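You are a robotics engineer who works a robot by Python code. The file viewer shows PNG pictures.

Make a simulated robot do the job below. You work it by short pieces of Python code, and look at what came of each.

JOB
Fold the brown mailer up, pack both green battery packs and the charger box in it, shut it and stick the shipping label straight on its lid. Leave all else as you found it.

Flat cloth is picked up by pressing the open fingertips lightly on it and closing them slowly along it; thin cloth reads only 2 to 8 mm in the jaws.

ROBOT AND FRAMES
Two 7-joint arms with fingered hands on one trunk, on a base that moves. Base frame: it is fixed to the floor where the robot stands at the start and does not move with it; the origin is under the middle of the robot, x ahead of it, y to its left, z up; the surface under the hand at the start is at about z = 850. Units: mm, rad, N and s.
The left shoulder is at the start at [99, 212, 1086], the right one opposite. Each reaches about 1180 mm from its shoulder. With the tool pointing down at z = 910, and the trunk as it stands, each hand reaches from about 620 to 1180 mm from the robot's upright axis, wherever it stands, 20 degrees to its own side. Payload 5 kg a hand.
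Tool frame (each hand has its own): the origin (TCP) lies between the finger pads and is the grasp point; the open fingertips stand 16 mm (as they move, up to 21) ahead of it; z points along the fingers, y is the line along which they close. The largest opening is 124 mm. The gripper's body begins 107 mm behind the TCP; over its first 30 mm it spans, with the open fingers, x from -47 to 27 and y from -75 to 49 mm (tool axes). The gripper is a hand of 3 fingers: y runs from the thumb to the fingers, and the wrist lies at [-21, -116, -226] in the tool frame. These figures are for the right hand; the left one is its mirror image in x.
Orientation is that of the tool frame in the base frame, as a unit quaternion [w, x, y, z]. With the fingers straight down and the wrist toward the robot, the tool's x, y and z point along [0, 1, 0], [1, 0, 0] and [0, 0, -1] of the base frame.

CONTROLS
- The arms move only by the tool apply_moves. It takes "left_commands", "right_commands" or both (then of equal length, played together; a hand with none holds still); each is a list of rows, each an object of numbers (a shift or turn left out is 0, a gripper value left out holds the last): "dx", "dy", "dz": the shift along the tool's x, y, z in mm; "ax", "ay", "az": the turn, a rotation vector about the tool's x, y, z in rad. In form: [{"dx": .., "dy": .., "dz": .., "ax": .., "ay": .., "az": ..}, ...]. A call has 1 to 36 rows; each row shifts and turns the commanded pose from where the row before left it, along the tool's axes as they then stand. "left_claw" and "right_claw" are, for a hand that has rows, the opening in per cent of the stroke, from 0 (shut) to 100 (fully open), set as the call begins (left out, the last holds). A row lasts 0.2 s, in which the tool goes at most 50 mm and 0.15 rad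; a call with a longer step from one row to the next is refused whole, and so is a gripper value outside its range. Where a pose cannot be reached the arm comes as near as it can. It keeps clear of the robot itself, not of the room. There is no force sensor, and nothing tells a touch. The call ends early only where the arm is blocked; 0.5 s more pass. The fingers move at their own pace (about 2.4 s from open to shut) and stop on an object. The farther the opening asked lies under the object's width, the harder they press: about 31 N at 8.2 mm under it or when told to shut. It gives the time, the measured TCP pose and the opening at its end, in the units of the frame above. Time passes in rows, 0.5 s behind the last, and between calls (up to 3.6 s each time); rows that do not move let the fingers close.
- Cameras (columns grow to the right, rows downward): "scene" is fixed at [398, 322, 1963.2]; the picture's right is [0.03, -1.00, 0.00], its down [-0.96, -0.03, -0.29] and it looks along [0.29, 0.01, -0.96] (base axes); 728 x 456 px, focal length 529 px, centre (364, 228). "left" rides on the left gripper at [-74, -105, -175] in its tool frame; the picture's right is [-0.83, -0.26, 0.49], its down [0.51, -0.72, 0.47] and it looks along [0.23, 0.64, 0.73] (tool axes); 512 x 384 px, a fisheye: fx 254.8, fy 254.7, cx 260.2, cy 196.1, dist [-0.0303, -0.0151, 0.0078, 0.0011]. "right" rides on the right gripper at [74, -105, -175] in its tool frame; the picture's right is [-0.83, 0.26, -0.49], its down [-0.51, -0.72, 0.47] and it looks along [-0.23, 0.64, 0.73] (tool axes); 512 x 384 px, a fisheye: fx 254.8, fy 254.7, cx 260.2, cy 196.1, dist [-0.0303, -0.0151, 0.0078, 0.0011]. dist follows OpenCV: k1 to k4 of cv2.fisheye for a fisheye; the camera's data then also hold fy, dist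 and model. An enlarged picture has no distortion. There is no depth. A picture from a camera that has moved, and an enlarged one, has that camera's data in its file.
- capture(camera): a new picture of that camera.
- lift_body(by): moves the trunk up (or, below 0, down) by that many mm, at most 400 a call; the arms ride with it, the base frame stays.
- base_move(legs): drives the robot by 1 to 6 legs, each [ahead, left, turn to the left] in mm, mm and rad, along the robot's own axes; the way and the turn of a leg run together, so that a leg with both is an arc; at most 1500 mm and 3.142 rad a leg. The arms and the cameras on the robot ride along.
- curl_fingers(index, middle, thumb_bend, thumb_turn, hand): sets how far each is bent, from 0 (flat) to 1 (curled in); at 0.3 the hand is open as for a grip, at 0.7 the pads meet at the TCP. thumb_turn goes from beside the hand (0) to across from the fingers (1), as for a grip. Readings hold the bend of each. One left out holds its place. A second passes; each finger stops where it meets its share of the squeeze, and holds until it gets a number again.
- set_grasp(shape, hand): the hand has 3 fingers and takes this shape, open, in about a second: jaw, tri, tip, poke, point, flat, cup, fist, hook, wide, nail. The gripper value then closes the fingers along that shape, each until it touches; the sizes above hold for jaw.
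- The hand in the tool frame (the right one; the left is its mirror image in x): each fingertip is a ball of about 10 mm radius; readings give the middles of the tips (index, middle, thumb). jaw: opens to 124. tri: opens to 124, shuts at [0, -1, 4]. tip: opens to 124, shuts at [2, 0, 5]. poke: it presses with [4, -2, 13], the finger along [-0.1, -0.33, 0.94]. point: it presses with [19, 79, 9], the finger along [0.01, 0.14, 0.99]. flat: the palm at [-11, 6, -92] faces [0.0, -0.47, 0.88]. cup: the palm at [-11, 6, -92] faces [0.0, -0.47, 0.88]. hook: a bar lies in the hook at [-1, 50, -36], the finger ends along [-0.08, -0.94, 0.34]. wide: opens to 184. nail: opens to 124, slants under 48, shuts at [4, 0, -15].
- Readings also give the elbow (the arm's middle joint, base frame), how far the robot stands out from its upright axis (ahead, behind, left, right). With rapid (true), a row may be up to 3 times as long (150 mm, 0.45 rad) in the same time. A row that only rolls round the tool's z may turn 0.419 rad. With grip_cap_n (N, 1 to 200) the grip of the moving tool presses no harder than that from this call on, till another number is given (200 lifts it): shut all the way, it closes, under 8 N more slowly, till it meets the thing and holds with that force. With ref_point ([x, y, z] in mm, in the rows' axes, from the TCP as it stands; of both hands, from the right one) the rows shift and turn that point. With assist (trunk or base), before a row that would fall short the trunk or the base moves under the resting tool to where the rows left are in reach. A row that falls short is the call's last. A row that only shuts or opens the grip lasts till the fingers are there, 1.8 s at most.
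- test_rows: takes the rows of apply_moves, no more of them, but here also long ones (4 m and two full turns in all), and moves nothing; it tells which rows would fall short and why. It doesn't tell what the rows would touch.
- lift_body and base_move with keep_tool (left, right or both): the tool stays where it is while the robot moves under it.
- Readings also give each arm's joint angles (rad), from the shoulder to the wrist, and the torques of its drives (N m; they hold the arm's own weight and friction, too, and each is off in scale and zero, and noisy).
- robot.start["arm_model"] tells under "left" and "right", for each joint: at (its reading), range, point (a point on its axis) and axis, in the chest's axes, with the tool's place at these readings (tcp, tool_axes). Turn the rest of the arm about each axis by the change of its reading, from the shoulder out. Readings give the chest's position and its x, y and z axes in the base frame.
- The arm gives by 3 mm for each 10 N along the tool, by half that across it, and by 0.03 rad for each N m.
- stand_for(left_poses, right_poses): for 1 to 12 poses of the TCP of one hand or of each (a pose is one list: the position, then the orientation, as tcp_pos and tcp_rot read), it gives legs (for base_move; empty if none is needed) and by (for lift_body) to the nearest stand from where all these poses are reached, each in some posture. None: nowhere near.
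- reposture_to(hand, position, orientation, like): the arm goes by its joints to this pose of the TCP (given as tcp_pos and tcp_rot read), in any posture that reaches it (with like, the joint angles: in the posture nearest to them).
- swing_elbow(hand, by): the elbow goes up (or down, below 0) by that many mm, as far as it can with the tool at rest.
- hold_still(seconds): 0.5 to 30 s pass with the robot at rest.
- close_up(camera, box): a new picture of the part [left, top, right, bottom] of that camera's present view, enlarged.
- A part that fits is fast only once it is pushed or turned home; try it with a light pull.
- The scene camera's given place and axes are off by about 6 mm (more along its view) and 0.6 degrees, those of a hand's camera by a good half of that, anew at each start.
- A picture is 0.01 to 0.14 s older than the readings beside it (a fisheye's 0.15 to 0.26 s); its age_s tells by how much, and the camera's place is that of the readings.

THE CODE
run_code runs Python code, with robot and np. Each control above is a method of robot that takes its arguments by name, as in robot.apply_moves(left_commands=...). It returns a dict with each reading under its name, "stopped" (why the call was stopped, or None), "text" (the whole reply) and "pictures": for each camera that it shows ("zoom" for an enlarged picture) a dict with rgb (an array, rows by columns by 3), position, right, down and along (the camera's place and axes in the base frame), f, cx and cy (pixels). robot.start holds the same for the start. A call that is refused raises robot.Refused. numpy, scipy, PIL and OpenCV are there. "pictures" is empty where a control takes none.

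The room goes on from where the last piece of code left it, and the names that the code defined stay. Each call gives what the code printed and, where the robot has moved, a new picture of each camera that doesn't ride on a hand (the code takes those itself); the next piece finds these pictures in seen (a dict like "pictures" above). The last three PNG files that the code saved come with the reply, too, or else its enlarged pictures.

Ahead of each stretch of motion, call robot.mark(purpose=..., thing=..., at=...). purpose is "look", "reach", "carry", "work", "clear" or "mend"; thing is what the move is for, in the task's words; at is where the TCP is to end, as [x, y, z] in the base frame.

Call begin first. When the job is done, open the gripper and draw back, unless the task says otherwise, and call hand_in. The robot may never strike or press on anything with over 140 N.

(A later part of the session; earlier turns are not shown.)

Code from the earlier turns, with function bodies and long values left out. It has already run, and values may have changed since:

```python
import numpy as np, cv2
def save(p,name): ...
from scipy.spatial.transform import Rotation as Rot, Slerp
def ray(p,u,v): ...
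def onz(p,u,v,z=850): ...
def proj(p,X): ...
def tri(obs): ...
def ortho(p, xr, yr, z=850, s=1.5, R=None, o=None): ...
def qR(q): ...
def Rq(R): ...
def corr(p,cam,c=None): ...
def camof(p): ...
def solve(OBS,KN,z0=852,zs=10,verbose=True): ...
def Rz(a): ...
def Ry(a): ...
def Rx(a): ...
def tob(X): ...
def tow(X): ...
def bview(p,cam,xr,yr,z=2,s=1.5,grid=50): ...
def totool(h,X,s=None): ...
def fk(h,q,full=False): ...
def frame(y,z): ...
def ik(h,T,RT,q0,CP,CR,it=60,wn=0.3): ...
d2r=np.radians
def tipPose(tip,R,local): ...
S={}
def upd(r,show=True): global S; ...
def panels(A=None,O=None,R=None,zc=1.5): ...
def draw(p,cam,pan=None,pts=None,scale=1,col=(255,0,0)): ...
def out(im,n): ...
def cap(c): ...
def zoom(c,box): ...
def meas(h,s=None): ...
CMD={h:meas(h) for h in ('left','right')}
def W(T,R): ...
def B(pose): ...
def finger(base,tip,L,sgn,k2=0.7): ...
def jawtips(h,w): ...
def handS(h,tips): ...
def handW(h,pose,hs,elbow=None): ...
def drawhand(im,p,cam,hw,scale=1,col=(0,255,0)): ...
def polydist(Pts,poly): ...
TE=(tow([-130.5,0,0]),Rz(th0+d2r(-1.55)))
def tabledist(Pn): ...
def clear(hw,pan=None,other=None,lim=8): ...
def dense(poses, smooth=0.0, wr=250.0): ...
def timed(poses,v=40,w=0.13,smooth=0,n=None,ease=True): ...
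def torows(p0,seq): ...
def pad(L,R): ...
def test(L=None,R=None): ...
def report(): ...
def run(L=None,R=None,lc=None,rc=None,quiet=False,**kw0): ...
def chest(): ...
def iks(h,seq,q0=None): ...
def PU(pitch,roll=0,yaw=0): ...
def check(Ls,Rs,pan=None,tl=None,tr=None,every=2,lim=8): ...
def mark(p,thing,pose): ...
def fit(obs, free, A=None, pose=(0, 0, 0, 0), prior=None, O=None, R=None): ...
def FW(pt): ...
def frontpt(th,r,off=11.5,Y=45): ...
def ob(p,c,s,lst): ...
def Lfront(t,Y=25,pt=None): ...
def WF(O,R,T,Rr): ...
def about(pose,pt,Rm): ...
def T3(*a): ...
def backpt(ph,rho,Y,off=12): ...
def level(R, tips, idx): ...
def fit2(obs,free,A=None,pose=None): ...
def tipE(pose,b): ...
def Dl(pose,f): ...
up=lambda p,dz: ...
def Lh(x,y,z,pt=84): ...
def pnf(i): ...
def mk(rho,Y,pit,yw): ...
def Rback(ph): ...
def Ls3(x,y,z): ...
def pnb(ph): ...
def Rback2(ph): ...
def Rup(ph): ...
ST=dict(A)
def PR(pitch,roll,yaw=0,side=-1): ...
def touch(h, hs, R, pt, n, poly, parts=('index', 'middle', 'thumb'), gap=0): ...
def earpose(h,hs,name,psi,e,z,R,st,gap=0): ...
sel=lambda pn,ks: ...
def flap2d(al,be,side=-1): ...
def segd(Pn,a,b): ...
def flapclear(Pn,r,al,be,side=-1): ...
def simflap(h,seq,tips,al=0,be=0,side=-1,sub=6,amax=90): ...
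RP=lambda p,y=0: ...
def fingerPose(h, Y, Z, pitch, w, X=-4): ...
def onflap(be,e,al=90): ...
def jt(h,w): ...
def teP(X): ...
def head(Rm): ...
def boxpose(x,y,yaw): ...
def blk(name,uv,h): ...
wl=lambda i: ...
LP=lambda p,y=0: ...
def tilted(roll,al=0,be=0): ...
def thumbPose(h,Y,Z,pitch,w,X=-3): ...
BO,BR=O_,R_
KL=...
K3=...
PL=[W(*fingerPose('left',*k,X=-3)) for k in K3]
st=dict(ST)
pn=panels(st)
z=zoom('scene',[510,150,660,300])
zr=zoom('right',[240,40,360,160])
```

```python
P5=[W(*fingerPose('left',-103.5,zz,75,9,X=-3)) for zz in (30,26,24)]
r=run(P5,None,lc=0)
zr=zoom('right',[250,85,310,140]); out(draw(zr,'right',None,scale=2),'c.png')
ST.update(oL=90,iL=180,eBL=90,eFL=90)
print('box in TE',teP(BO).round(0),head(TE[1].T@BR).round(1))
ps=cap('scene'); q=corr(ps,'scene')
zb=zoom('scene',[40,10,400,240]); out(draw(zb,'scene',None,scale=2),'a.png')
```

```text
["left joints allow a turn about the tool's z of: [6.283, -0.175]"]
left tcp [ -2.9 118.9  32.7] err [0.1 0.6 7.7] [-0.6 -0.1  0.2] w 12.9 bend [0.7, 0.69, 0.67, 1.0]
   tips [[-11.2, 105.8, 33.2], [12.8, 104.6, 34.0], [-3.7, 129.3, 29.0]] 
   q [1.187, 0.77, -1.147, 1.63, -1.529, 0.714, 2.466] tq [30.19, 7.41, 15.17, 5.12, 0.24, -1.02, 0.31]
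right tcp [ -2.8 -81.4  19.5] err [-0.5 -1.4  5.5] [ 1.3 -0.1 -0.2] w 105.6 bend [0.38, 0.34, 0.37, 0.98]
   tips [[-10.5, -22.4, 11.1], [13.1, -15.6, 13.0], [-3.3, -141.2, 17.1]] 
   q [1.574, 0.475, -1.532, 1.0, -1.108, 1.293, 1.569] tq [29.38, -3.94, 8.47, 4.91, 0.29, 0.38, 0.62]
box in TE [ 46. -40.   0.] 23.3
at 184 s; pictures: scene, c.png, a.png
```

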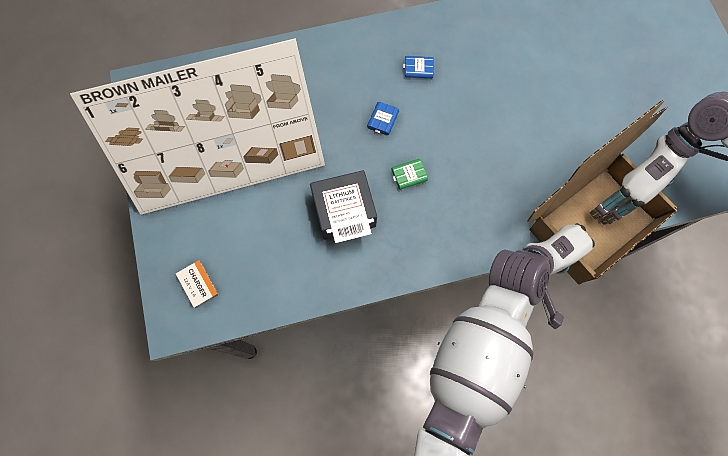

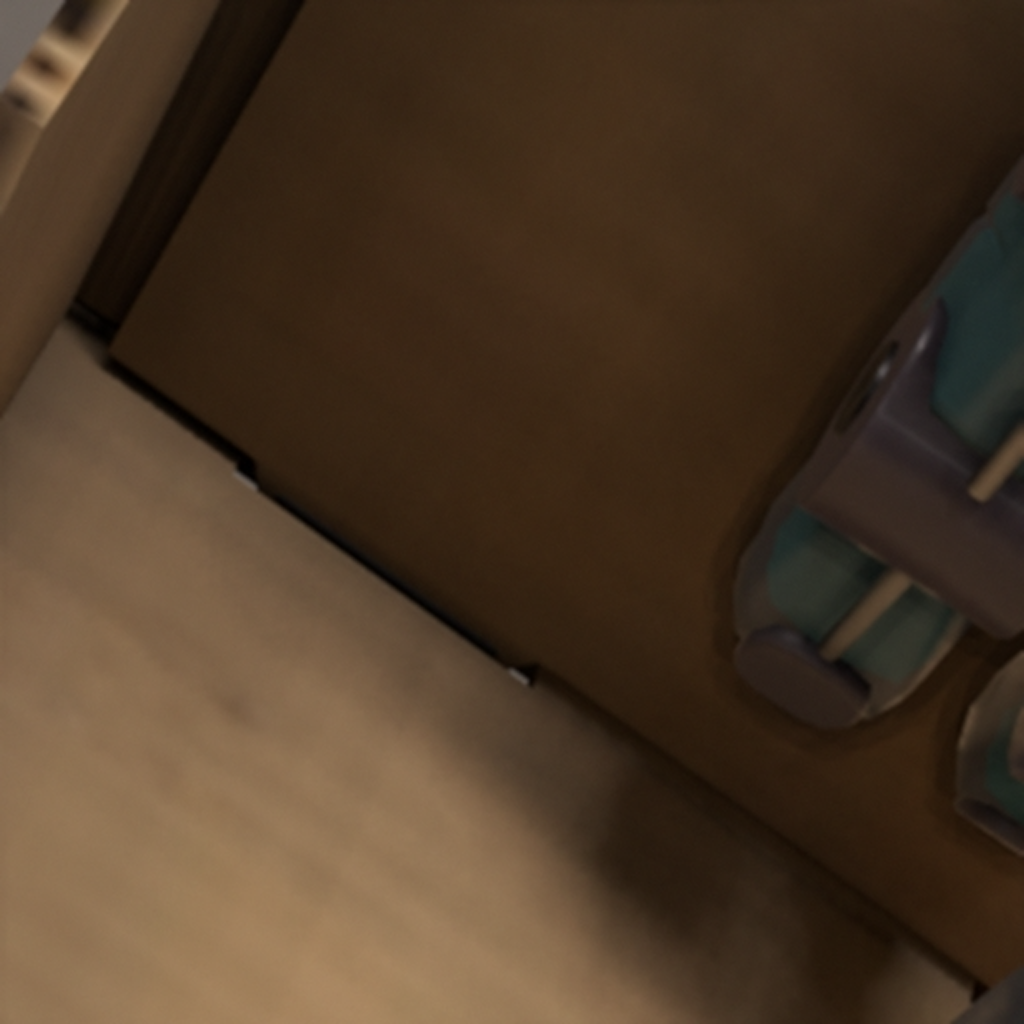

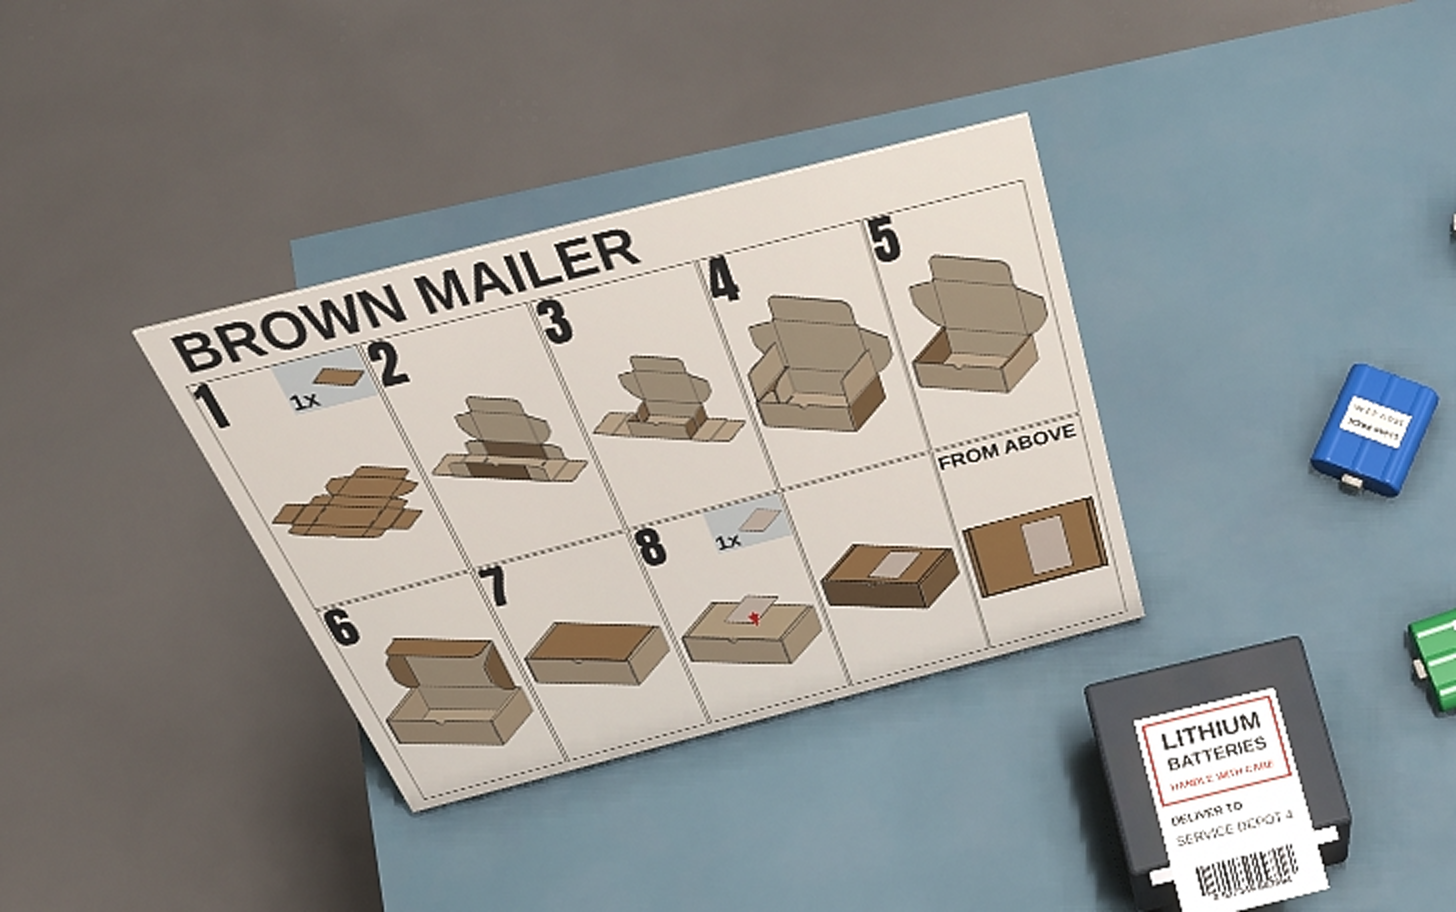

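```python
qb=corr(zb,'scene')
b0,b1=onz(qb,414/2,812/2,850),onz(qb,1143/2,616/2,850); wd=np.linalg.norm(b0-b1)
for h in range(200,400,2):
    t0,t1=onz(qb,133/2,330/2,850+h),onz(qb,1028/2,113/2,850+h)
    if np.linalg.norm(t0-t1)<=wd: break
print('board',wd,h,[teP(p).round(0) for p in (b0,b1,t1,t0)])
BOARD=np.array([b0,b1,t1,t0])
print('table back-left corner',teP(onz(qb,291/2,240/2,850)).round(0))
zc=zoom('scene',[160,250,240,320]); out(draw(zc,'scene',None,scale=2),'a.png')
zg=zoom('scene',[375,145,445,205]); out(draw(zg,'scene',None,scale=2),'b.png')
zd=zoom('scene',[295,160,395,255]); out(draw(zd,'scene',None,scale=2),'c.png')
print(teP([1127,592,850]).round(0),teP([1060,470,850]).round(0))
```

```text
board 418.89518332088716 264 [array([313., 920.,   0.]), array([329., 502.,   0.]), array([477., 506., 264.]), array([462., 924., 264.])]
table back-left corner [694. 943.   0.]
[615. 606.   0.] [517. 507.   0.]
at 184 s; pictures: a.png, b.png, c.png
```

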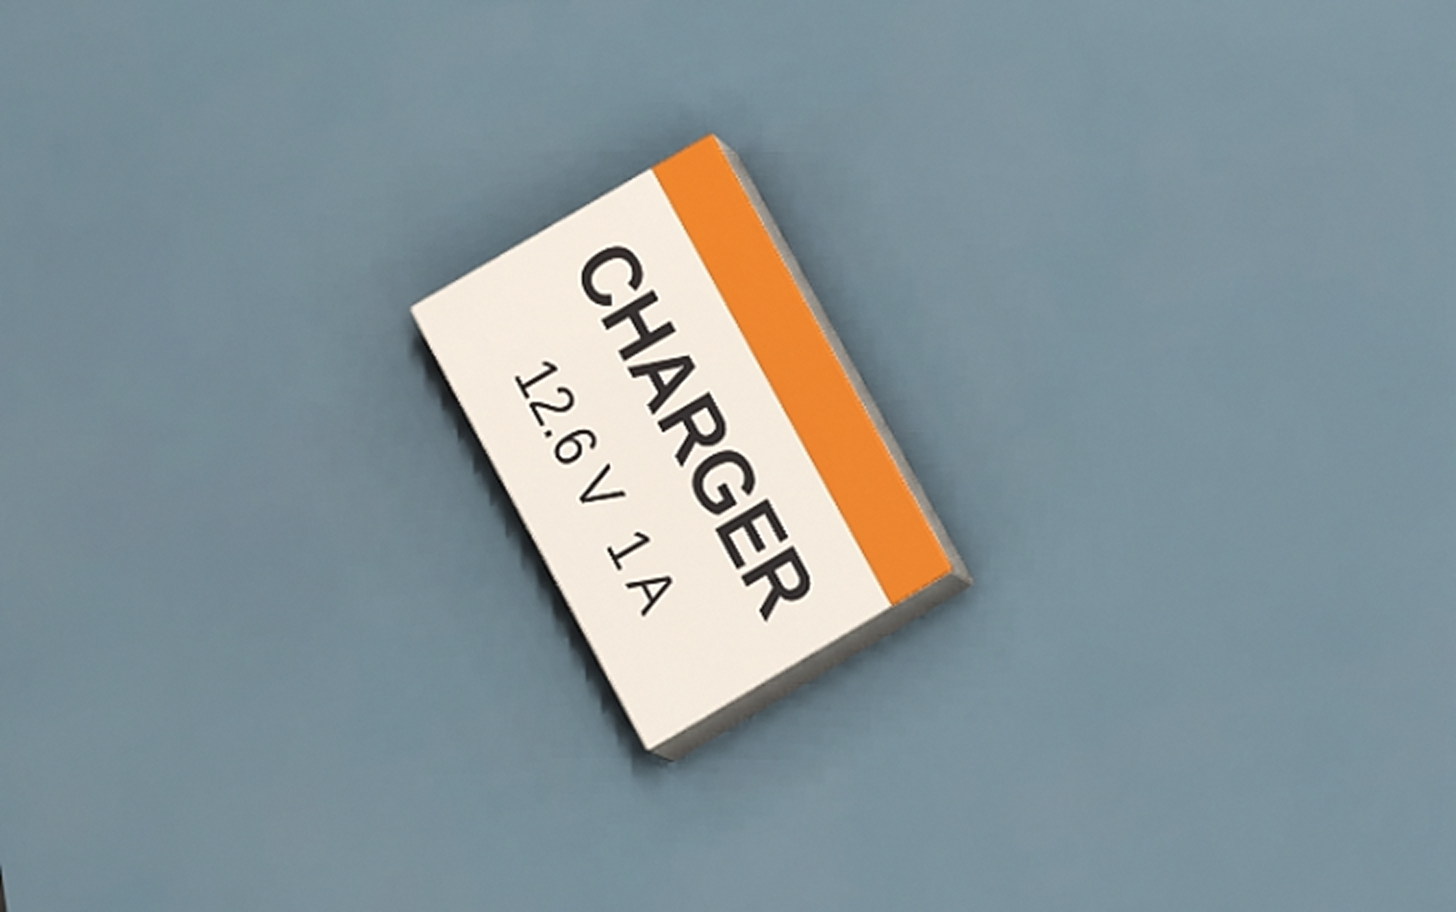

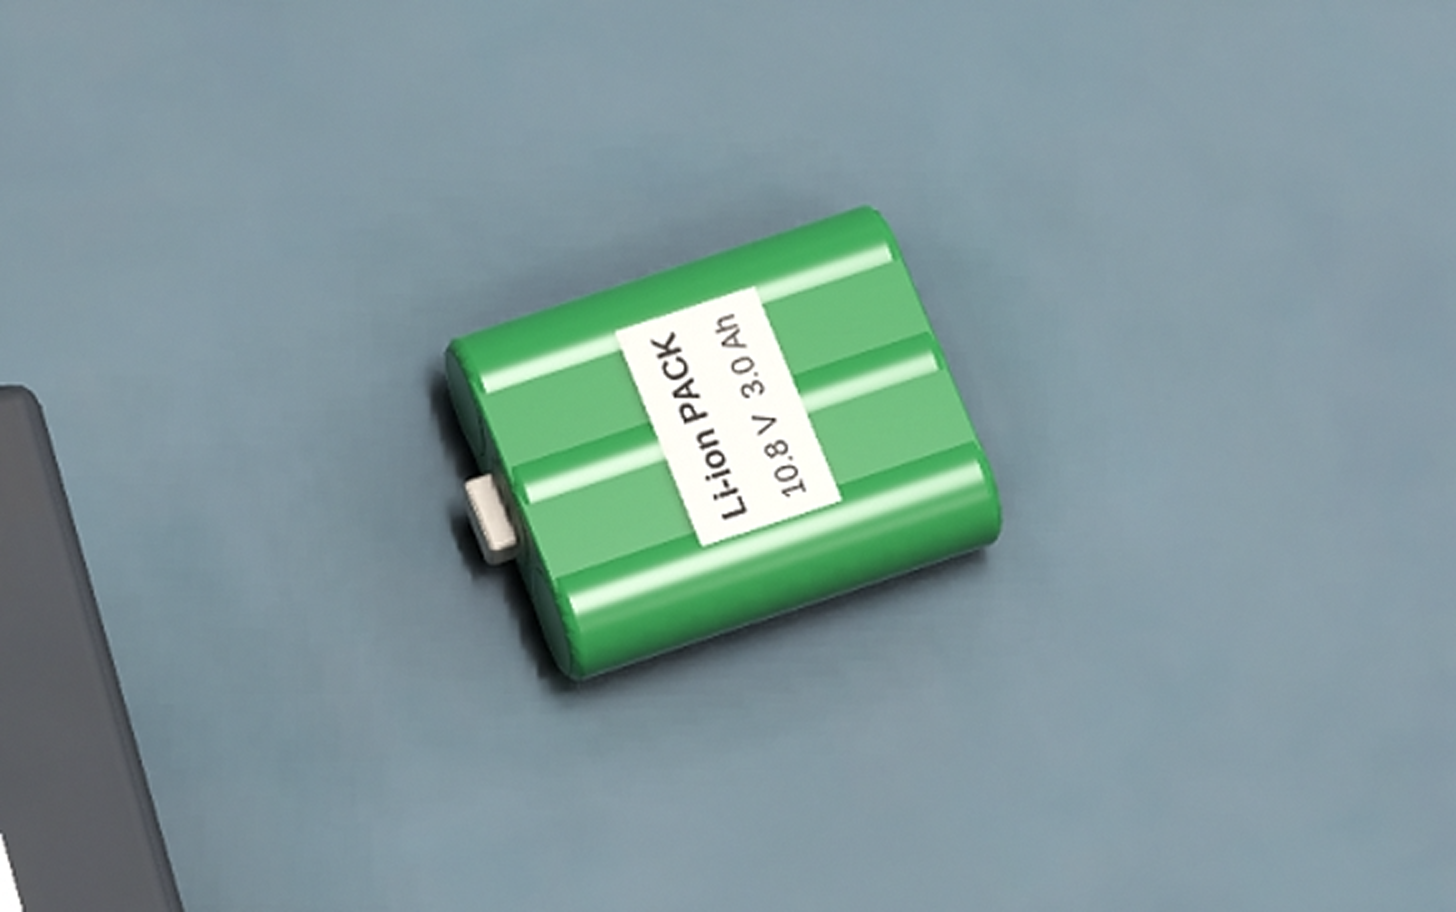

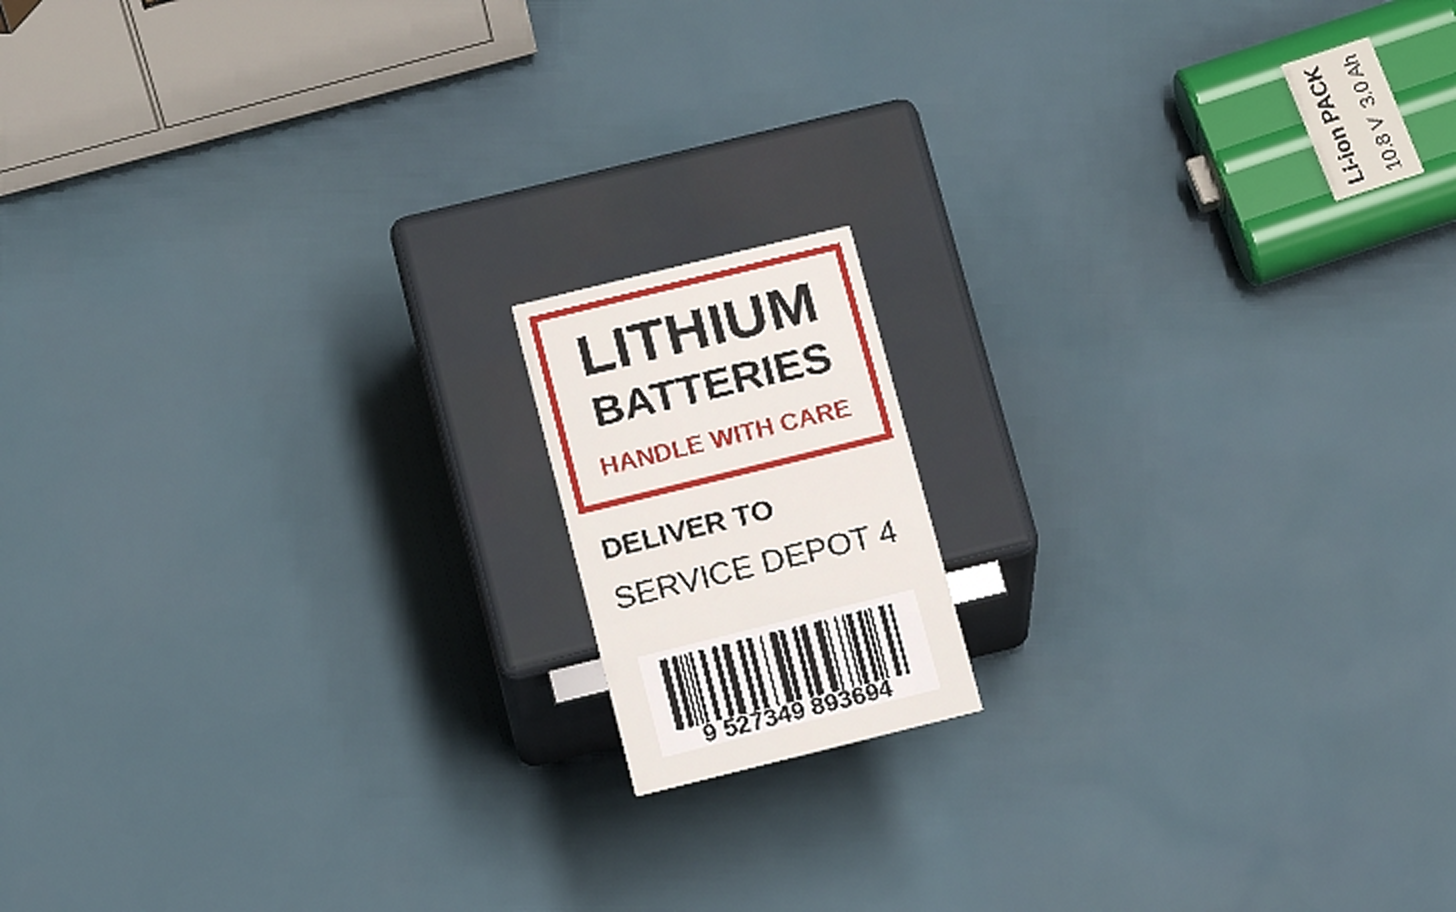

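```python
def height(q,top,bot):
    Pb=onz(q,bot[0]/2,bot[1]/2,850); hs_=np.arange(0,160,0.25)
    return hs_[np.argmin([np.linalg.norm(onz(q,top[0]/2,top[1]/2,850+h)[:2]-Pb[:2]) for h in hs_])]
def rect(q,uv,h):
    Pn=np.array([teP(onz(q,u/2,v/2,850+h)) for u,v in uv]); a=(Pn[1]-Pn[0]+Pn[2]-Pn[3])/2; b=(Pn[3]-Pn[0]+Pn[2]-Pn[1])/2
    print('centre',Pn.mean(0).round(1),'a',np.linalg.norm(a).round(1),np.degrees(np.arctan2(a[1],a[0])).round(1),'b',np.linalg.norm(b).round(1),np.degrees(np.arctan2(b[1],b[0])).round(1)); return Pn
qc=corr(zc,'scene'); print(height(qc,(951,568),(972,582)),height(qc,(647,750),(671,762)))
CH=rect(qc,[(411,309),(713,134),(951,568),(647,750)],20)
qg=corr(zg,'scene'); G1=rect(qg,[(440,345),(872,203),(1006,540),(570,686)],10); rect(qg,[(615,331),(755,287),(843,500),(702,546)],19)
print('connector',teP(onz(qg,475/2,522/2,860)).round(1))
qd=corr(zd,'scene'); hd=height(qd,(1036,545),(1028,646)); print(hd,height(qd,(500,675),(523,766)))
DP=rect(qd,[(390,222),(914,97),(1040,548),(500,680)],hd); LB=rect(qd,[(511,307),(849,226),(984,710),(636,797)],hd)
print(DP.round(0),LB.round(0))
```

```text
13.25 13.0
centre [126.1 822.2  20. ] a 54.0 -72.1 b 83.3 -162.5
centre [256.9 322.1  10. ] a 68.8 -84.8 b 56.9 -175.9
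centre [257.3 321.9  19. ] a 22.0 -85.4 b 35.9 -175.0
connector [253.6 360.9  10. ]
74.25 72.75
centre [210.8 485.1  74.2] a 118.7 -89.9 b 107.7 179.9
centre [181.8 484.9  74.2] a 76.0 -89.8 b 114.0 -179.8
[[265. 544.  74.]
 [265. 426.  74.]
 [157. 426.  74.]
 [157. 545.  74.]] [[239. 523.  74.]
 [239. 447.  74.]
 [125. 447.  74.]
 [125. 523.  74.]]
at 184 s; pictures: none, as the robot has not moved
```

```python
def TW(T,Rm=None): return (TE[0]+TE[1]@np.array(T,float)) if Rm is None else (TE[0]+TE[1]@np.array(T,float),TE[1]@Rm)
def TB(pose): return teP(pose[0]),TE[1].T@pose[1]
DN=lambda yaw:Rz(d2r(yaw))@FW(90)
def boxobs(name,P4,h):
    Pn=np.array([TW([p[0],p[1],h]) for p in P4]); o={name+'T':Pn}
    for i in range(4):
        a,b=Pn[i],Pn[(i+1)%4]; o[name+str(i)]=np.array([a,b,[*b[:2],850],[*a[:2],850]])
    return o
def sq(c,a,b,yaw): return [np.array(c[:2])+Rz(d2r(yaw))[:2,:2]@[sx*a/2,sy*b/2] for sx,sy in ((1,1),(1,-1),(-1,-1),(-1,1))]
OBS={**boxobs('disp',[(265,545),(265,426),(157,426),(157,545)],76),'label':np.array([TW(p) for p in LB]),'board':BOARD,
     'foot':np.array([TW(p) for p in ((329,502,0),(477,506,264),(525,507,0))]),**boxobs('b1',sq((414,343),80,80,0),20),**boxobs('b2',sq((525,221),80,80,0),20)}
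CP0,CR0=chest(); bx,by,bh=S['robot x, y, heading']
def chestAt(x,y,hd,dz=0):
    Rb=Rz(bh); rel=Rb.T@(CP0-np.array([bx,by,0])); Rn=TE[1]@Rz(d2r(hd)); o=TW([x,y,0]); o[2]=0
    return o+Rn@rel+[0,0,dz],Rn@Rb.T@CR0
boxT=boxpose(150,-20,0)
pnT={**sel(panels(ST,*boxT),['lid','flap','wL','wR','front','oL','oR']),**OBS}
for stand in ((-480,400,0),(-450,400,0),(-420,400,0),(-450,330,0),(-450,330,10),(-450,480,0),(-480,450,10)):
    C_=chestAt(*stand); o=[]
    for yaw in (50,75,100,125):
        p=TW([615,606,10],DN(yaw)); qq,e,m,el=ik('right',*p,np.array(S['right_joint angles']),*C_)
        o.append(f'{yaw}: {e:.0f}/{m:.2f} el{teP(el).round(0)} '+clear(handW('right',p,handS('right',jt('right',80)),el),pnT,lim=45).replace('index','i').replace('middle','m').replace('thumb','t'))
    p=TW([126,822,10],DN(-72)); qq,e,m,el=ik('left',*p,np.array(S['left_joint angles']),*C_)
    print(stand,f'L {e:.0f}/{m:.2f}'); [print('    ',' '.join(w for w in x.split(' ') if 'table' not in w)) for x in o]
```

```text
(-480, 400, 0) L 0/0.90
     50: 243/0.29 el[ -4. 279. 311.] camera-board:34 forearm-board:-19 wrist-board:19 forearm-foot:-19 wrist-foot:8
     75: 253/0.31 el[  2. 270. 322.] forearm-board:-8 camera-foot:12 forearm-foot:-10
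     100: 279/0.32 el[ 10. 264. 342.] forearm-board:1 forearm-foot:1
     125: 319/0.32 el[ 15. 265. 363.] forearm-board:4 forearm-foot:3
(-450, 400, 0) L 0/0.82
     50: 204/0.28 el[ 27. 282. 316.] camera-board:34 forearm-board:-17 wrist-board:19 forearm-foot:-17 wrist-foot:8
     75: 220/0.30 el[ 32. 273. 324.] forearm-board:-6 camera-foot:12 forearm-foot:-8
     100: 249/0.31 el[ 39. 267. 341.] forearm-board:3 forearm-foot:2
     125: 290/0.31 el[ 44. 269. 361.] forearm-board:6 forearm-foot:5
(-420, 400, 0) L 0/0.75
     50: 161/0.28 el[ 59. 284. 321.] camera-board:34 forearm-board:-16 wrist-board:19 forearm-foot:-16 wrist-foot:8
     75: 186/0.30 el[ 62. 276. 325.] forearm-board:-5 camera-foot:12 forearm-foot:-7
     100: 218/0.31 el[ 68. 270. 341.] forearm-board:5 forearm-foot:4
     125: 260/0.30 el[ 73. 273. 360.] forearm-board:8 forearm-foot:8
(-450, 330, 0) L 0/0.94
     50: 243/0.22 el[ 18. 240. 310.] camera-board:34 forearm-board:-12 wrist-board:19 forearm-foot:-12 wrist-foot:8
     75: 252/0.24 el[ 24. 232. 319.] forearm-board:0 camera-foot:12 forearm-foot:-2
     100: 275/0.26 el[ 32. 225. 337.] forearm-board:12 forearm-foot:12
     125: 314/0.25 el[ 38. 225. 358.] forearm-board:17 forearm-foot:16
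(-450, 330, 10) L 0/0.93
     50: 188/0.31 el[ 58. 249. 319.] camera-board:34 forearm-board:-11 wrist-board:19 forearm-foot:-11 wrist-foot:8
     75: 205/0.37 el[ 62. 240. 324.] forearm-board:2 camera-foot:12 forearm-foot:-0
     100: 234/0.37 el[ 69. 234. 341.] forearm-board:14 forearm-foot:13
     125: 274/0.37 el[ 74. 236. 360.] forearm-board:18 forearm-foot:17
(-450, 480, 0) L 0/0.71
     50: 167/0.35 el[ 35. 328. 321.] camera-board:34 forearm-board:-23 wrist-board:19 forearm-foot:-23 wrist-foot:8
     75: 190/0.37 el[ 39. 318. 329.] forearm-board:-15 camera-foot:12 forearm-foot:-16
     100: 225/0.37 el[ 45. 314. 345.] forearm-board:-8 forearm-foot:-8
     125: 267/0.37 el[ 49. 318. 365.] forearm-board:-8 forearm-foot:-8
(-480, 450, 10) L 0/0.92
     50: 166/0.37 el[ 41. 315. 323.] camera-board:34 forearm-board:-21 wrist-board:19 forearm-foot:-21 wrist-foot:8
     75: 188/0.37 el[ 45. 306. 331.] forearm-board:-12 camera-foot:12 forearm-foot:-13
     100: 223/0.37 el[ 50. 302. 348.] forearm-board:-5 forearm-foot:-5
     125: 266/0.37 el[ 55. 306. 366.] forearm-board:-4 forearm-foot:-4
at 184 s; pictures: none, as the robot has not moved
```

```python
print(robot.start['chest position'] if 'chest position' in robot.start else [k for k in robot.start], robot.start.get('chest axes'), robot.start.get('stands out'), robot.start.get('trunk travel left (down, up)'))
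p2=TW([615,606,10],DN(100)); pc=TW([126,822,10],DN(-72))
pl_=lambda p:[float(x) for x in p[0]]+[float(x) for x in np.roll(Rot.from_matrix(p[1]).as_quat(),1)]
r=robot.stand_for(right_poses=[pl_(p2)]); print(r['text'])
r=robot.stand_for(right_poses=[pl_(p2)],left_poses=[pl_(pc)]); print(r['text'])
```

```text
[82.3, 0.6, 1098.3] [[0.8074, 0.0, -0.59], [0.0, 1.0, 0.0], [0.59, 0.0, 0.8074]] [874.0, 297.0, 757.0, 374.0] [-275.0, 288.0]
legs: [[675.0, 300.0, 0.0]]
by: -200.0
legs: [[675.0, 300.0, 0.0]]
by: -200.0
at 184 s; pictures: scene
```

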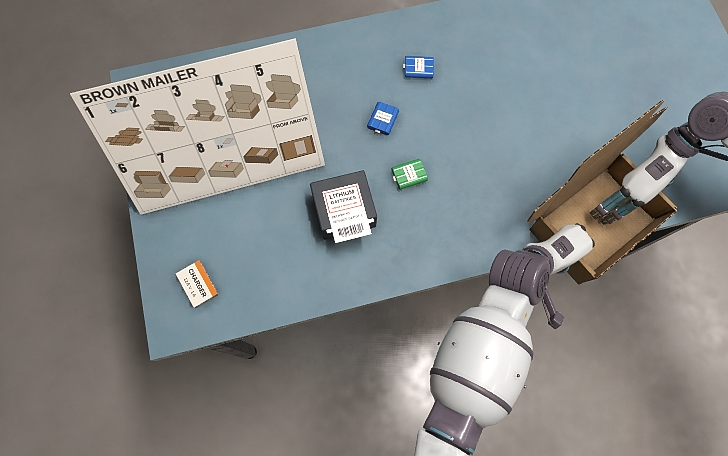

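```python
def chestAt(x,y,hd,lift=240):
    t=lift/240; pos=np.array([82.3,0,1098.3])*(1-t)+np.array([19,0,1335.6])*t; pit=36.2*(1-t)+17.1*t
    Rn=TE[1]@Rz(d2r(hd)); o=TW([x,y,0]); o[2]=0
    return o+Rn@pos,Rn@Ry(d2r(pit))
def GO(yaw,lean): return Rz(d2r(yaw))@Rx(d2r(lean))@FW(90)   # lean about the tool's y; + leans the wrist to the right of the closing line
res=[]
hs80=handS('right',jt('right',80))
def minclear(hw,pn):
    return min((polydist(hw[0],P_)-hw[1]-1.5).min() for P_ in pn.values())
pnB=sel(pnT,['board','foot','lid','flap','wL'])
for x in (-440,-380,-320):
  for y in (200,300,400):
    for hd in (25,40,55):
      for lift in (240,120):
        C_=chestAt(x,y,hd,lift)
        for yaw,lean in ((60,0),(60,20),(80,0),(100,0),(100,-20),(125,0),(125,-25)):
            p=TW([615,606,10],GO(yaw,lean)); qq,e,m,el=ik('right',*p,np.array([1.3,0.6,-1.2,1.0,-0.9,1.0,1.4]),*C_,it=30)
            if e<3: res.append((round(minclear(handW('right',p,hs80,el),pnB)),x,y,hd,lift,yaw,lean,round(m,2),round(qq[3],2),teP(el).round(0)))
res.sort(key=lambda r:-r[0]); print(len(res))
for r in res[:25]: print(r)
for r in [r for r in res if r[1]<=-380][:15]: print(r)
```

```text
196
(63, -320, 400, 55, 240, 125, -25, np.float64(1.15), np.float64(1.19), array([319., 172., 362.]))
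(61, -320, 300, 55, 120, 125, 0, np.float64(0.61), np.float64(0.87), array([366., 234., 277.]))
(56, -320, 400, 55, 120, 125, 0, np.float64(0.61), np.float64(1.03), array([358., 244., 283.]))
(55, -320, 300, 55, 240, 125, -25, np.float64(1.04), np.float64(1.07), array([331., 152., 340.]))
(54, -320, 400, 40, 240, 125, -25, np.float64(0.97), np.float64(1.01), array([292., 186., 323.]))
(52, -320, 200, 55, 120, 125, 0, np.float64(0.53), np.float64(0.57), array([351., 252., 279.]))
(52, -320, 200, 55, 120, 125, -25, np.float64(1.07), np.float64(1.15), array([361., 109., 257.]))
(51, -320, 200, 40, 120, 100, 0, np.float64(0.59), np.float64(0.62), array([325., 204., 276.]))
(51, -320, 200, 55, 240, 100, 0, np.float64(0.52), np.float64(0.56), array([320., 228., 344.]))
(51, -320, 200, 55, 120, 100, 0, np.float64(0.83), np.float64(0.94), array([364., 165., 275.]))
(51, -320, 300, 40, 120, 100, 0, np.float64(0.88), np.float64(0.92), array([340., 187., 271.]))
(51, -320, 300, 55, 240, 100, 0, np.float64(0.82), np.float64(0.86), array([337., 210., 351.]))
(51, -320, 300, 55, 120, 100, 0, np.float64(0.84), np.float64(1.13), array([361., 168., 279.]))
(51, -320, 400, 40, 120, 100, 0, np.float64(0.87), np.float64(1.09), array([332., 195., 271.]))
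(51, -320, 400, 55, 240, 100, 0, np.float64(0.98), np.float64(1.02), array([333., 222., 364.]))
(51, -320, 400, 55, 120, 100, 0, np.float64(0.92), np.float64(1.24), array([344., 186., 292.]))
(50, -320, 200, 40, 240, 125, -25, np.float64(0.45), np.float64(0.49), array([277., 206., 328.]))
(49, -320, 300, 40, 240, 125, -25, np.float64(0.8), np.float64(0.83), array([297., 179., 320.]))
(48, -320, 200, 55, 240, 125, -25, np.float64(0.84), np.float64(0.87), array([329., 150., 328.]))
(47, -380, 300, 55, 240, 60, 20, np.float64(0.53), np.float64(0.58), array([275., 246., 347.]))
(47, -380, 300, 55, 240, 125, -25, np.float64(0.72), np.float64(0.75), array([272., 215., 332.]))
(47, -380, 400, 55, 240, 60, 20, np.float64(0.57), np.float64(0.77), array([276., 252., 360.]))
(47, -380, 400, 55, 120, 60, 20, np.float64(0.33), np.float64(1.06), array([289., 200., 293.]))
(47, -320, 200, 25, 120, 60, 20, np.float64(0.12), np.float64(0.16), array([252., 255., 284.]))
(47, -320, 200, 55, 240, 60, 20, np.float64(0.32), np.float64(0.76), array([336., 171., 359.]))
(47, -380, 300, 55, 240, 60, 20, np.float64(0.53), np.float64(0.58), array([275., 246., 347.]))
(47, -380, 300, 55, 240, 125, -25, np.float64(0.72), np.float64(0.75), array([272., 215., 332.]))
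(47, -380, 400, 55, 240, 60, 20, np.float64(0.57), np.float64(0.77), array([276., 252., 360.]))
(47, -380, 400, 55, 120, 60, 20, np.float64(0.33), np.float64(1.06), array([289., 200., 293.]))
(46, -380, 300, 55, 120, 100, 0, np.float64(0.79), np.float64(0.82), array([305., 228., 276.]))
(45, -380, 300, 55, 120, 60, 20, np.float64(0.26), np.float64(0.95), array([304., 179., 286.]))
(44, -380, 200, 55, 120, 60, 20, np.float64(0.25), np.float64(0.75), array([304., 177., 282.]))
(44, -380, 400, 55, 240, 125, -25, np.float64(0.87), np.float64(0.91), array([268., 226., 345.]))
(42, -440, 300, 55, 120, 60, 20, np.float64(0.48), np.float64(0.52), array([244., 270., 276.]))
(42, -380, 400, 40, 120, 60, 20, np.float64(0.35), np.float64(0.88), array([277., 213., 279.]))
(42, -380, 400, 55, 120, 100, 0, np.float64(0.82), np.float64(0.97), array([297., 240., 282.]))
(41, -440, 400, 55, 120, 60, 20, np.float64(0.5), np.float64(0.7), array([242., 275., 280.]))
(41, -380, 400, 25, 120, 60, 20, np.float64(0.48), np.float64(0.51), array([242., 273., 272.]))
(40, -380, 200, 40, 120, 60, 20, np.float64(0.12), np.float64(0.16), array([241., 277., 284.]))
(40, -380, 200, 55, 120, 100, 0, np.float64(0.49), np.float64(0.52), array([293., 246., 279.]))
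at 184 s; pictures: none, as the robot has not moved
```

```python
S2=(-360,380,55); C2=chestAt(*S2)
for yaw in (-72,18,108):
    p=TW([126,822,8],DN(yaw)); qq,e,m,el=ik('left',*p,np.array([1.0,0.5,-0.7,1.5,0.3,-1.0,0.5 if yaw>-30 else 2.0]),*C2); print(yaw,round(e),round(m,2),qq.round(2),teP(el).round(0))
gL=B(CMD['left']); gLm=B(meas('left'))
c0=np.r_[teP(BO)[:2],head(TE[1].T@BR)]; tgt=np.array([150,-20,0.])
n0=3; nr=9
u=np.r_[0.4,0.8,np.ones(nr-4),0.7,0.3]; u=np.cumsum(u)/u.sum(); ss=np.r_[np.zeros(n0),u]
boxes=[boxpose(*(c0+(tgt-c0)*s)) for s in ss]
gLift=(gLm[0]*[0,0,1]+gL[0]*[1,1,0]+[0,0,3],gL[1])
Ls=[WF(*b,*gLift) for b in boxes]; Ls[0]=CMD['left']; Ls[1]=W((gL[0]+gLift[0])/2,gL[1])
Ls.append(WF(*boxes[-1],gLift[0]-[0,0,3],gL[1]))
Rc=B(meas('right'))
Rtr=TW([-290,-460,190],DN(50))
Rs=timed([CMD['right'],W(Rc[0]+[0,-6,40],Rc[1]),W(Rc[0]+[-12,-24,112],Rc[1]),TW([-60,-290,180],DN(90)),Rtr],v=48,w=0.13,smooth=20); print(len(Rs),len(Ls))
check(Ls,Rs,lambda i:sel(panels(ST,*boxes[min(i,len(boxes)-1)]),['front','back','lid','flap','wL','wR','oR']),tl=jt('left',7),tr=jt('right',104),every=1,lim=20)
test(Ls,Rs)
```

```text
-72 902 0.0 [ 1.12 -0.4   0.76  1.85 -1.45 -2.01  3.  ] [-177.  724.  194.]
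18 0 0.74 [ 1.14  0.36 -1.22  1.77  0.55 -1.2   0.63] [-421.  899.  184.]
108 0 0.07 [ 0.68 -0.33 -0.62  1.51 -0.73 -1.94  1.32] [-257.  590.   77.]
14 13
0 L 0/0.55 index-table:19 index_tip-table:15 middle-table:18 middle_tip-table:13 thumb-table:14 thumb_tip-table:11 | R 0/0.69 thumb-oR:3 thumb_tip-oR:12
1 L 0/0.54 index_tip-table:20 middle_tip-table:19 thumb-table:19 thumb_tip-table:16 | R 0/0.65 
2 L 0/0.53  | R 0/0.62 
3 L 0/0.59 thumb_tip-table:20 | R 0/0.68 
4 L 0/0.71 thumb_tip-table:20 | R 0/0.74 
5 L 0/0.84 thumb_tip-table:20 | R 0/0.79 
6 L 0/0.96 thumb_tip-table:20 | R 0/0.83 
7 L 0/0.99 thumb_tip-table:20 | R 0/0.71 
8 L 0/0.93 thumb_tip-table:20 | R 0/0.60 
9 L 0/0.83 thumb_tip-table:20 | R 0/0.50 
10 L 0/0.69 thumb_tip-table:20 | R 0/0.42 
11 L 0/0.62 thumb_tip-table:20 | R 0/0.34 
12 L 0/0.61 thumb-table:19 thumb_tip-table:17 | R 0/0.29 
13 L 0/0.61 thumb-table:19 thumb_tip-table:17 | R 0/0.27 
every row is in reach
left fingertips at the last pose, as now bent (base frame): [[816.0, -42.0, 883.0], [839.0, -37.0, 884.0], [816.0, -18.0, 879.0]]
right fingertips at the last pose, as now bent (base frame): [[573.0, -629.0, 1034.0], [597.0, -632.0, 1036.0], [532.0, -741.0, 1036.0]]
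at 184 s; pictures: scene
```

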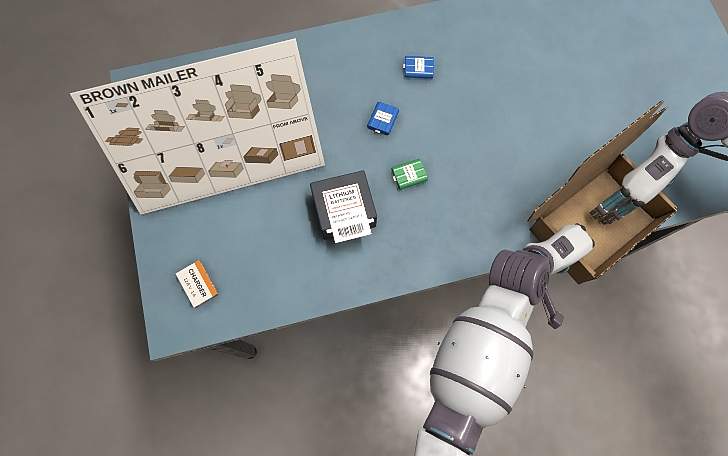

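```python
mark('carry','brown mailer',Ls[-1])
run(Ls,Rs)
BO,BR=boxes[-1][0].copy(),boxes[-1][1].copy()
pn=panels(ST)
z=zoom('scene',[380,60,680,290]); out(draw(z,'scene',pn,scale=2),'a.png')
pr=cap('right'); out(draw(pr,'right',pn,pts=[TW([615,606,10])],scale=2),'c.png')
```

```text
["left joints allow a turn about the tool's z of: [0.175, -0.873]", "right joints allow a turn about the tool's z of: [0.175, -4.014]"]
left tcp [148.6  85.9  33.4] err [ 1.1 -0.9  0.7] [ 0.  -0.3 -0.3] w 13.0 bend [0.7, 0.68, 0.66, 1.0]
   tips [[135.0, 77.1, 32.8], [157.2, 66.5, 34.6], [152.9, 95.6, 29.3]] 
   q [1.417, 0.34, -1.058, 0.661, -1.183, 1.319, 1.597] tq [50.99, 4.36, 15.43, 6.79, 1.75, -0.31, 0.46]
right tcp [-475.5 -255.6  188.6] err [-1.2 -2.1 -1.4] [-0.2 -0.1  0.1] w 103.9 bend [0.37, 0.36, 0.37, 0.98]
   tips [[-425.7, -220.3, 183.9], [-413.5, -241.9, 184.0], [-532.5, -284.6, 185.5]] 
   q [1.658, 1.868, -1.571, 2.243, -1.271, 0.82, 2.494] tq [7.35, 6.35, 17.65, 0.25, 0.65, -1.92, 0.58]
at 188 s; pictures: scene, a.png, c.png
```

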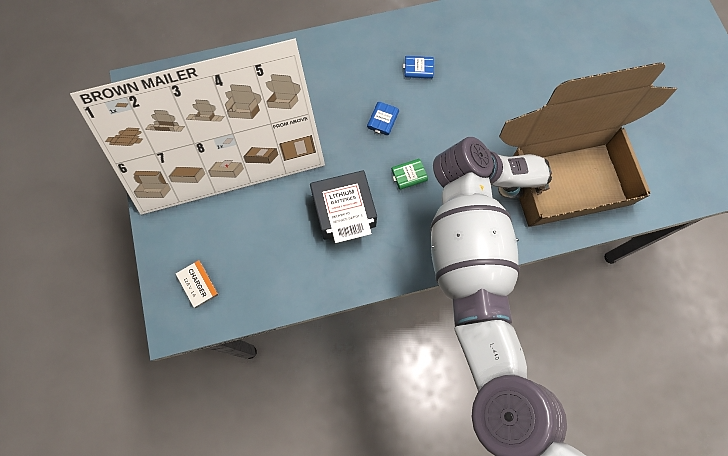

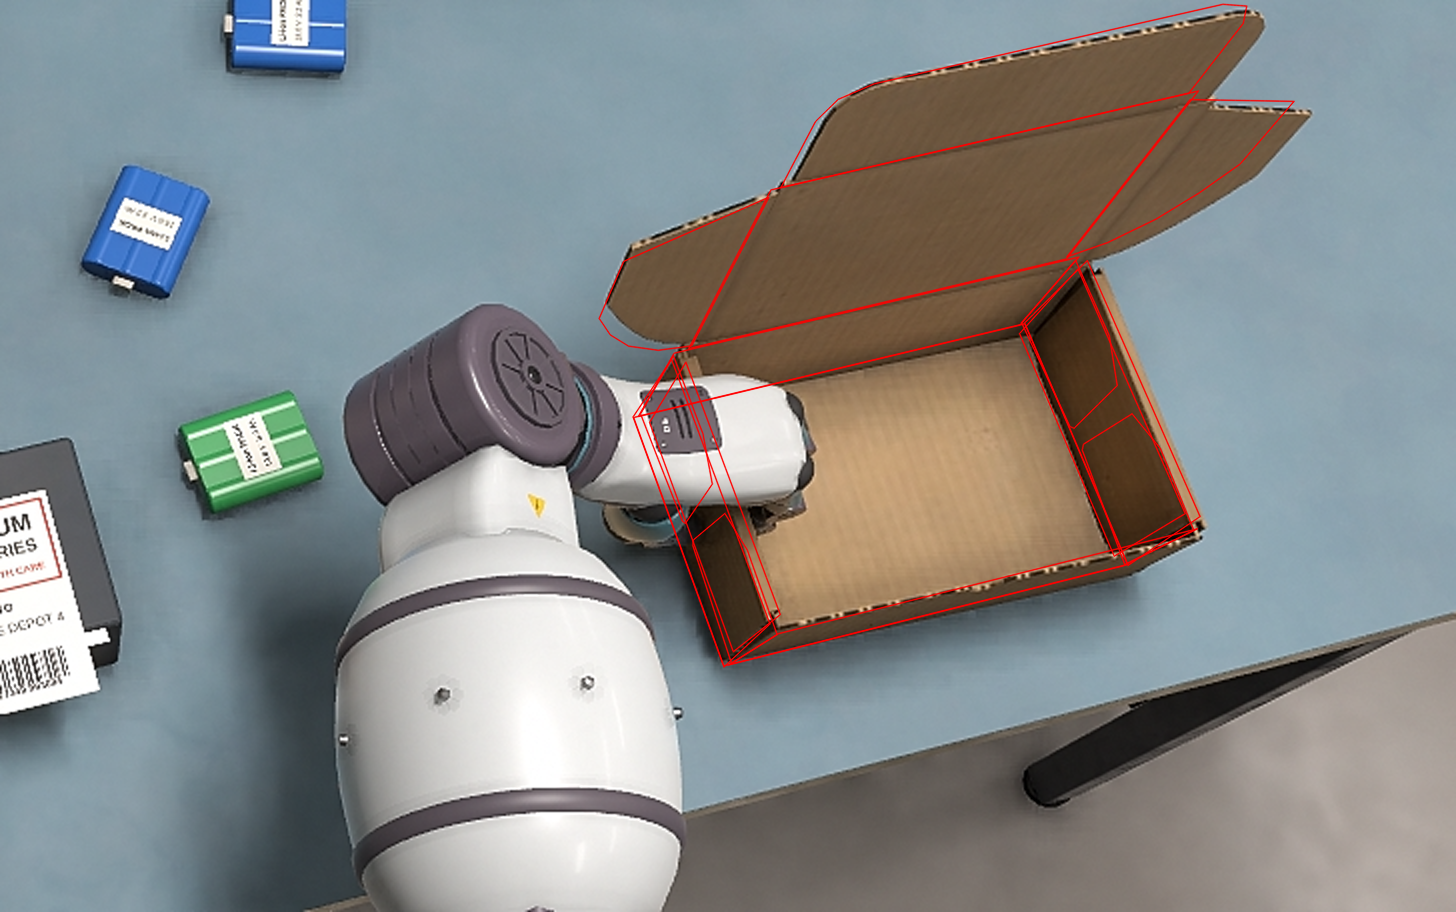

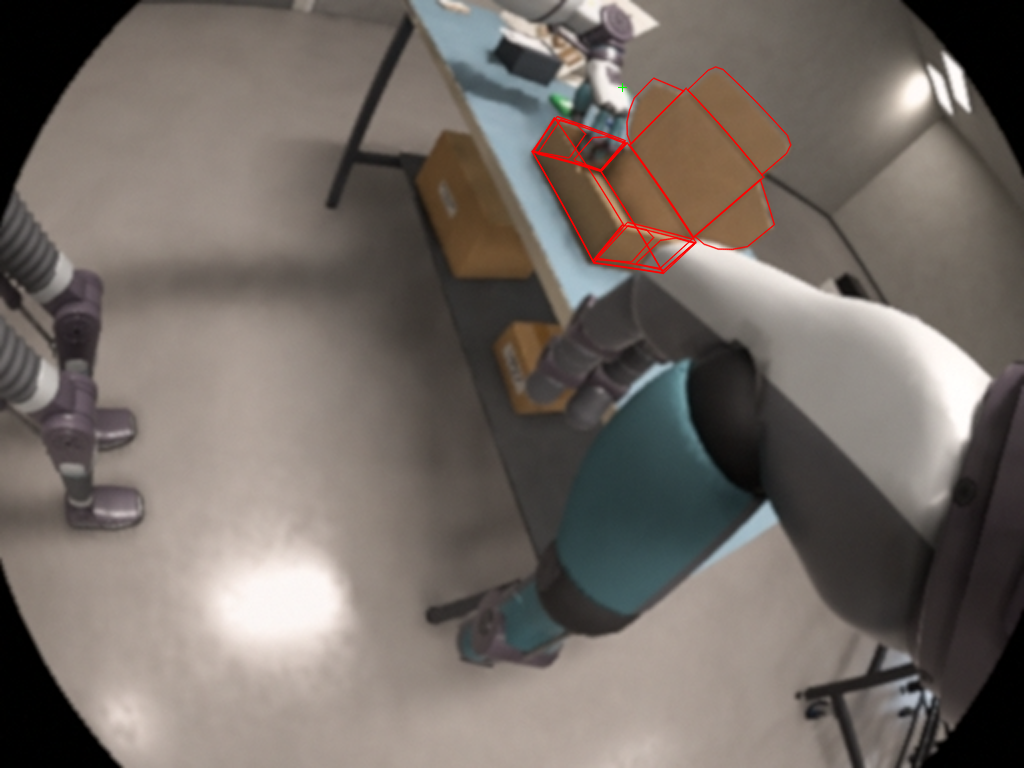

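```python
BO,BR=BO+BR@[-3,-3,0],BR@Rz(d2r(-1.3))
Lc=TB(CMD['left'])
G1c=np.array([257.1,322,0]); gy=4.6
hov=TW(G1c+[0,0,62],DN(gy))
way=[CMD['left'],TW(Lc[0]+[0,0,22],Lc[1]),TW(Lc[0]+[-8,14,88],Lc[1]),TW([170,215,128],DN(-52)),TW([235,305,100],DN(-12)),hov]
Ls=[CMD['left']]+timed(way,v=40,w=0.135,smooth=18); print(len(Ls))
check(Ls,None,{**sel(panels(ST),['front','back','lid','flap','wL','oL','iL']),**OBS},tl=lambda i:jt('left',min(80,8+10*i)),every=1,lim=25)
test(Ls+[TW(G1c+[0,0,16],DN(gy))],None)
```

```text
17
0 L 0/0.63 index_tip-table:22 middle_tip-table:21 thumb-table:19 thumb_tip-table:16 index-oL:3 index_tip-oL:3 middle-oL:2 middle_tip-oL:2 thumb-oL:5 thumb_tip-oL:0 index-iL:-4 index_tip-iL:-4 middle-iL:-5 middle_tip-iL:-5 thumb-iL:12 thumb_tip-iL:7 | R 0/0.27 
1 L 0/0.68 index-oL:8 index_tip-oL:7 middle-oL:7 middle_tip-oL:6 thumb-oL:10 thumb_tip-oL:6 index-iL:1 index_tip-iL:-0 middle-iL:-0 middle_tip-iL:-1 thumb-iL:17 thumb_tip-iL:13 | R 0/0.27 
2 L 0/0.71 index-oL:14 index_tip-oL:10 middle-oL:14 middle_tip-oL:10 thumb-oL:23 thumb_tip-oL:18 index-iL:10 index_tip-iL:6 middle-iL:10 middle_tip-iL:5 | R 0/0.27 
3 L 0/0.75  | R 0/0.27 
4 L 0/0.84  | R 0/0.27 
5 L 0/0.92  | R 0/0.27 
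6 L 0/0.78 middle-wL:23 | R 0/0.27 
7 L 0/0.62 middle-wL:9 middle_tip-wL:25 | R 0/0.27 
8 L 0/0.46 index-wL:23 middle-wL:10 | R 0/0.27 
9 L 0/0.31  | R 0/0.27 
10 L 0/0.16  | R 0/0.27 
11 L 0/0.00  | R 0/0.27 
12 L 49/0.00  | R 0/0.27 
13 L 69/0.00  | R 0/0.27 
14 L 35/0.00  | R 0/0.27 
15 L 31/0.00  | R 0/0.27 
16 L 55/0.00  | R 0/0.27 
left hand would fall short: row 16, 17 (row 16: joint 5, 7 at its end (1 is at the shoulder); short by 8.0 mm and 0.07 rad; another posture of the arm reaches the last pose; with assist the robot looks for a place from which the rows are in reach)
left fingertips at the last pose, as now bent (base frame): [[879.0, 214.0, 862.0], [871.0, 238.0, 863.0], [853.0, 214.0, 865.0]]
at 188 s; pictures: scene
```

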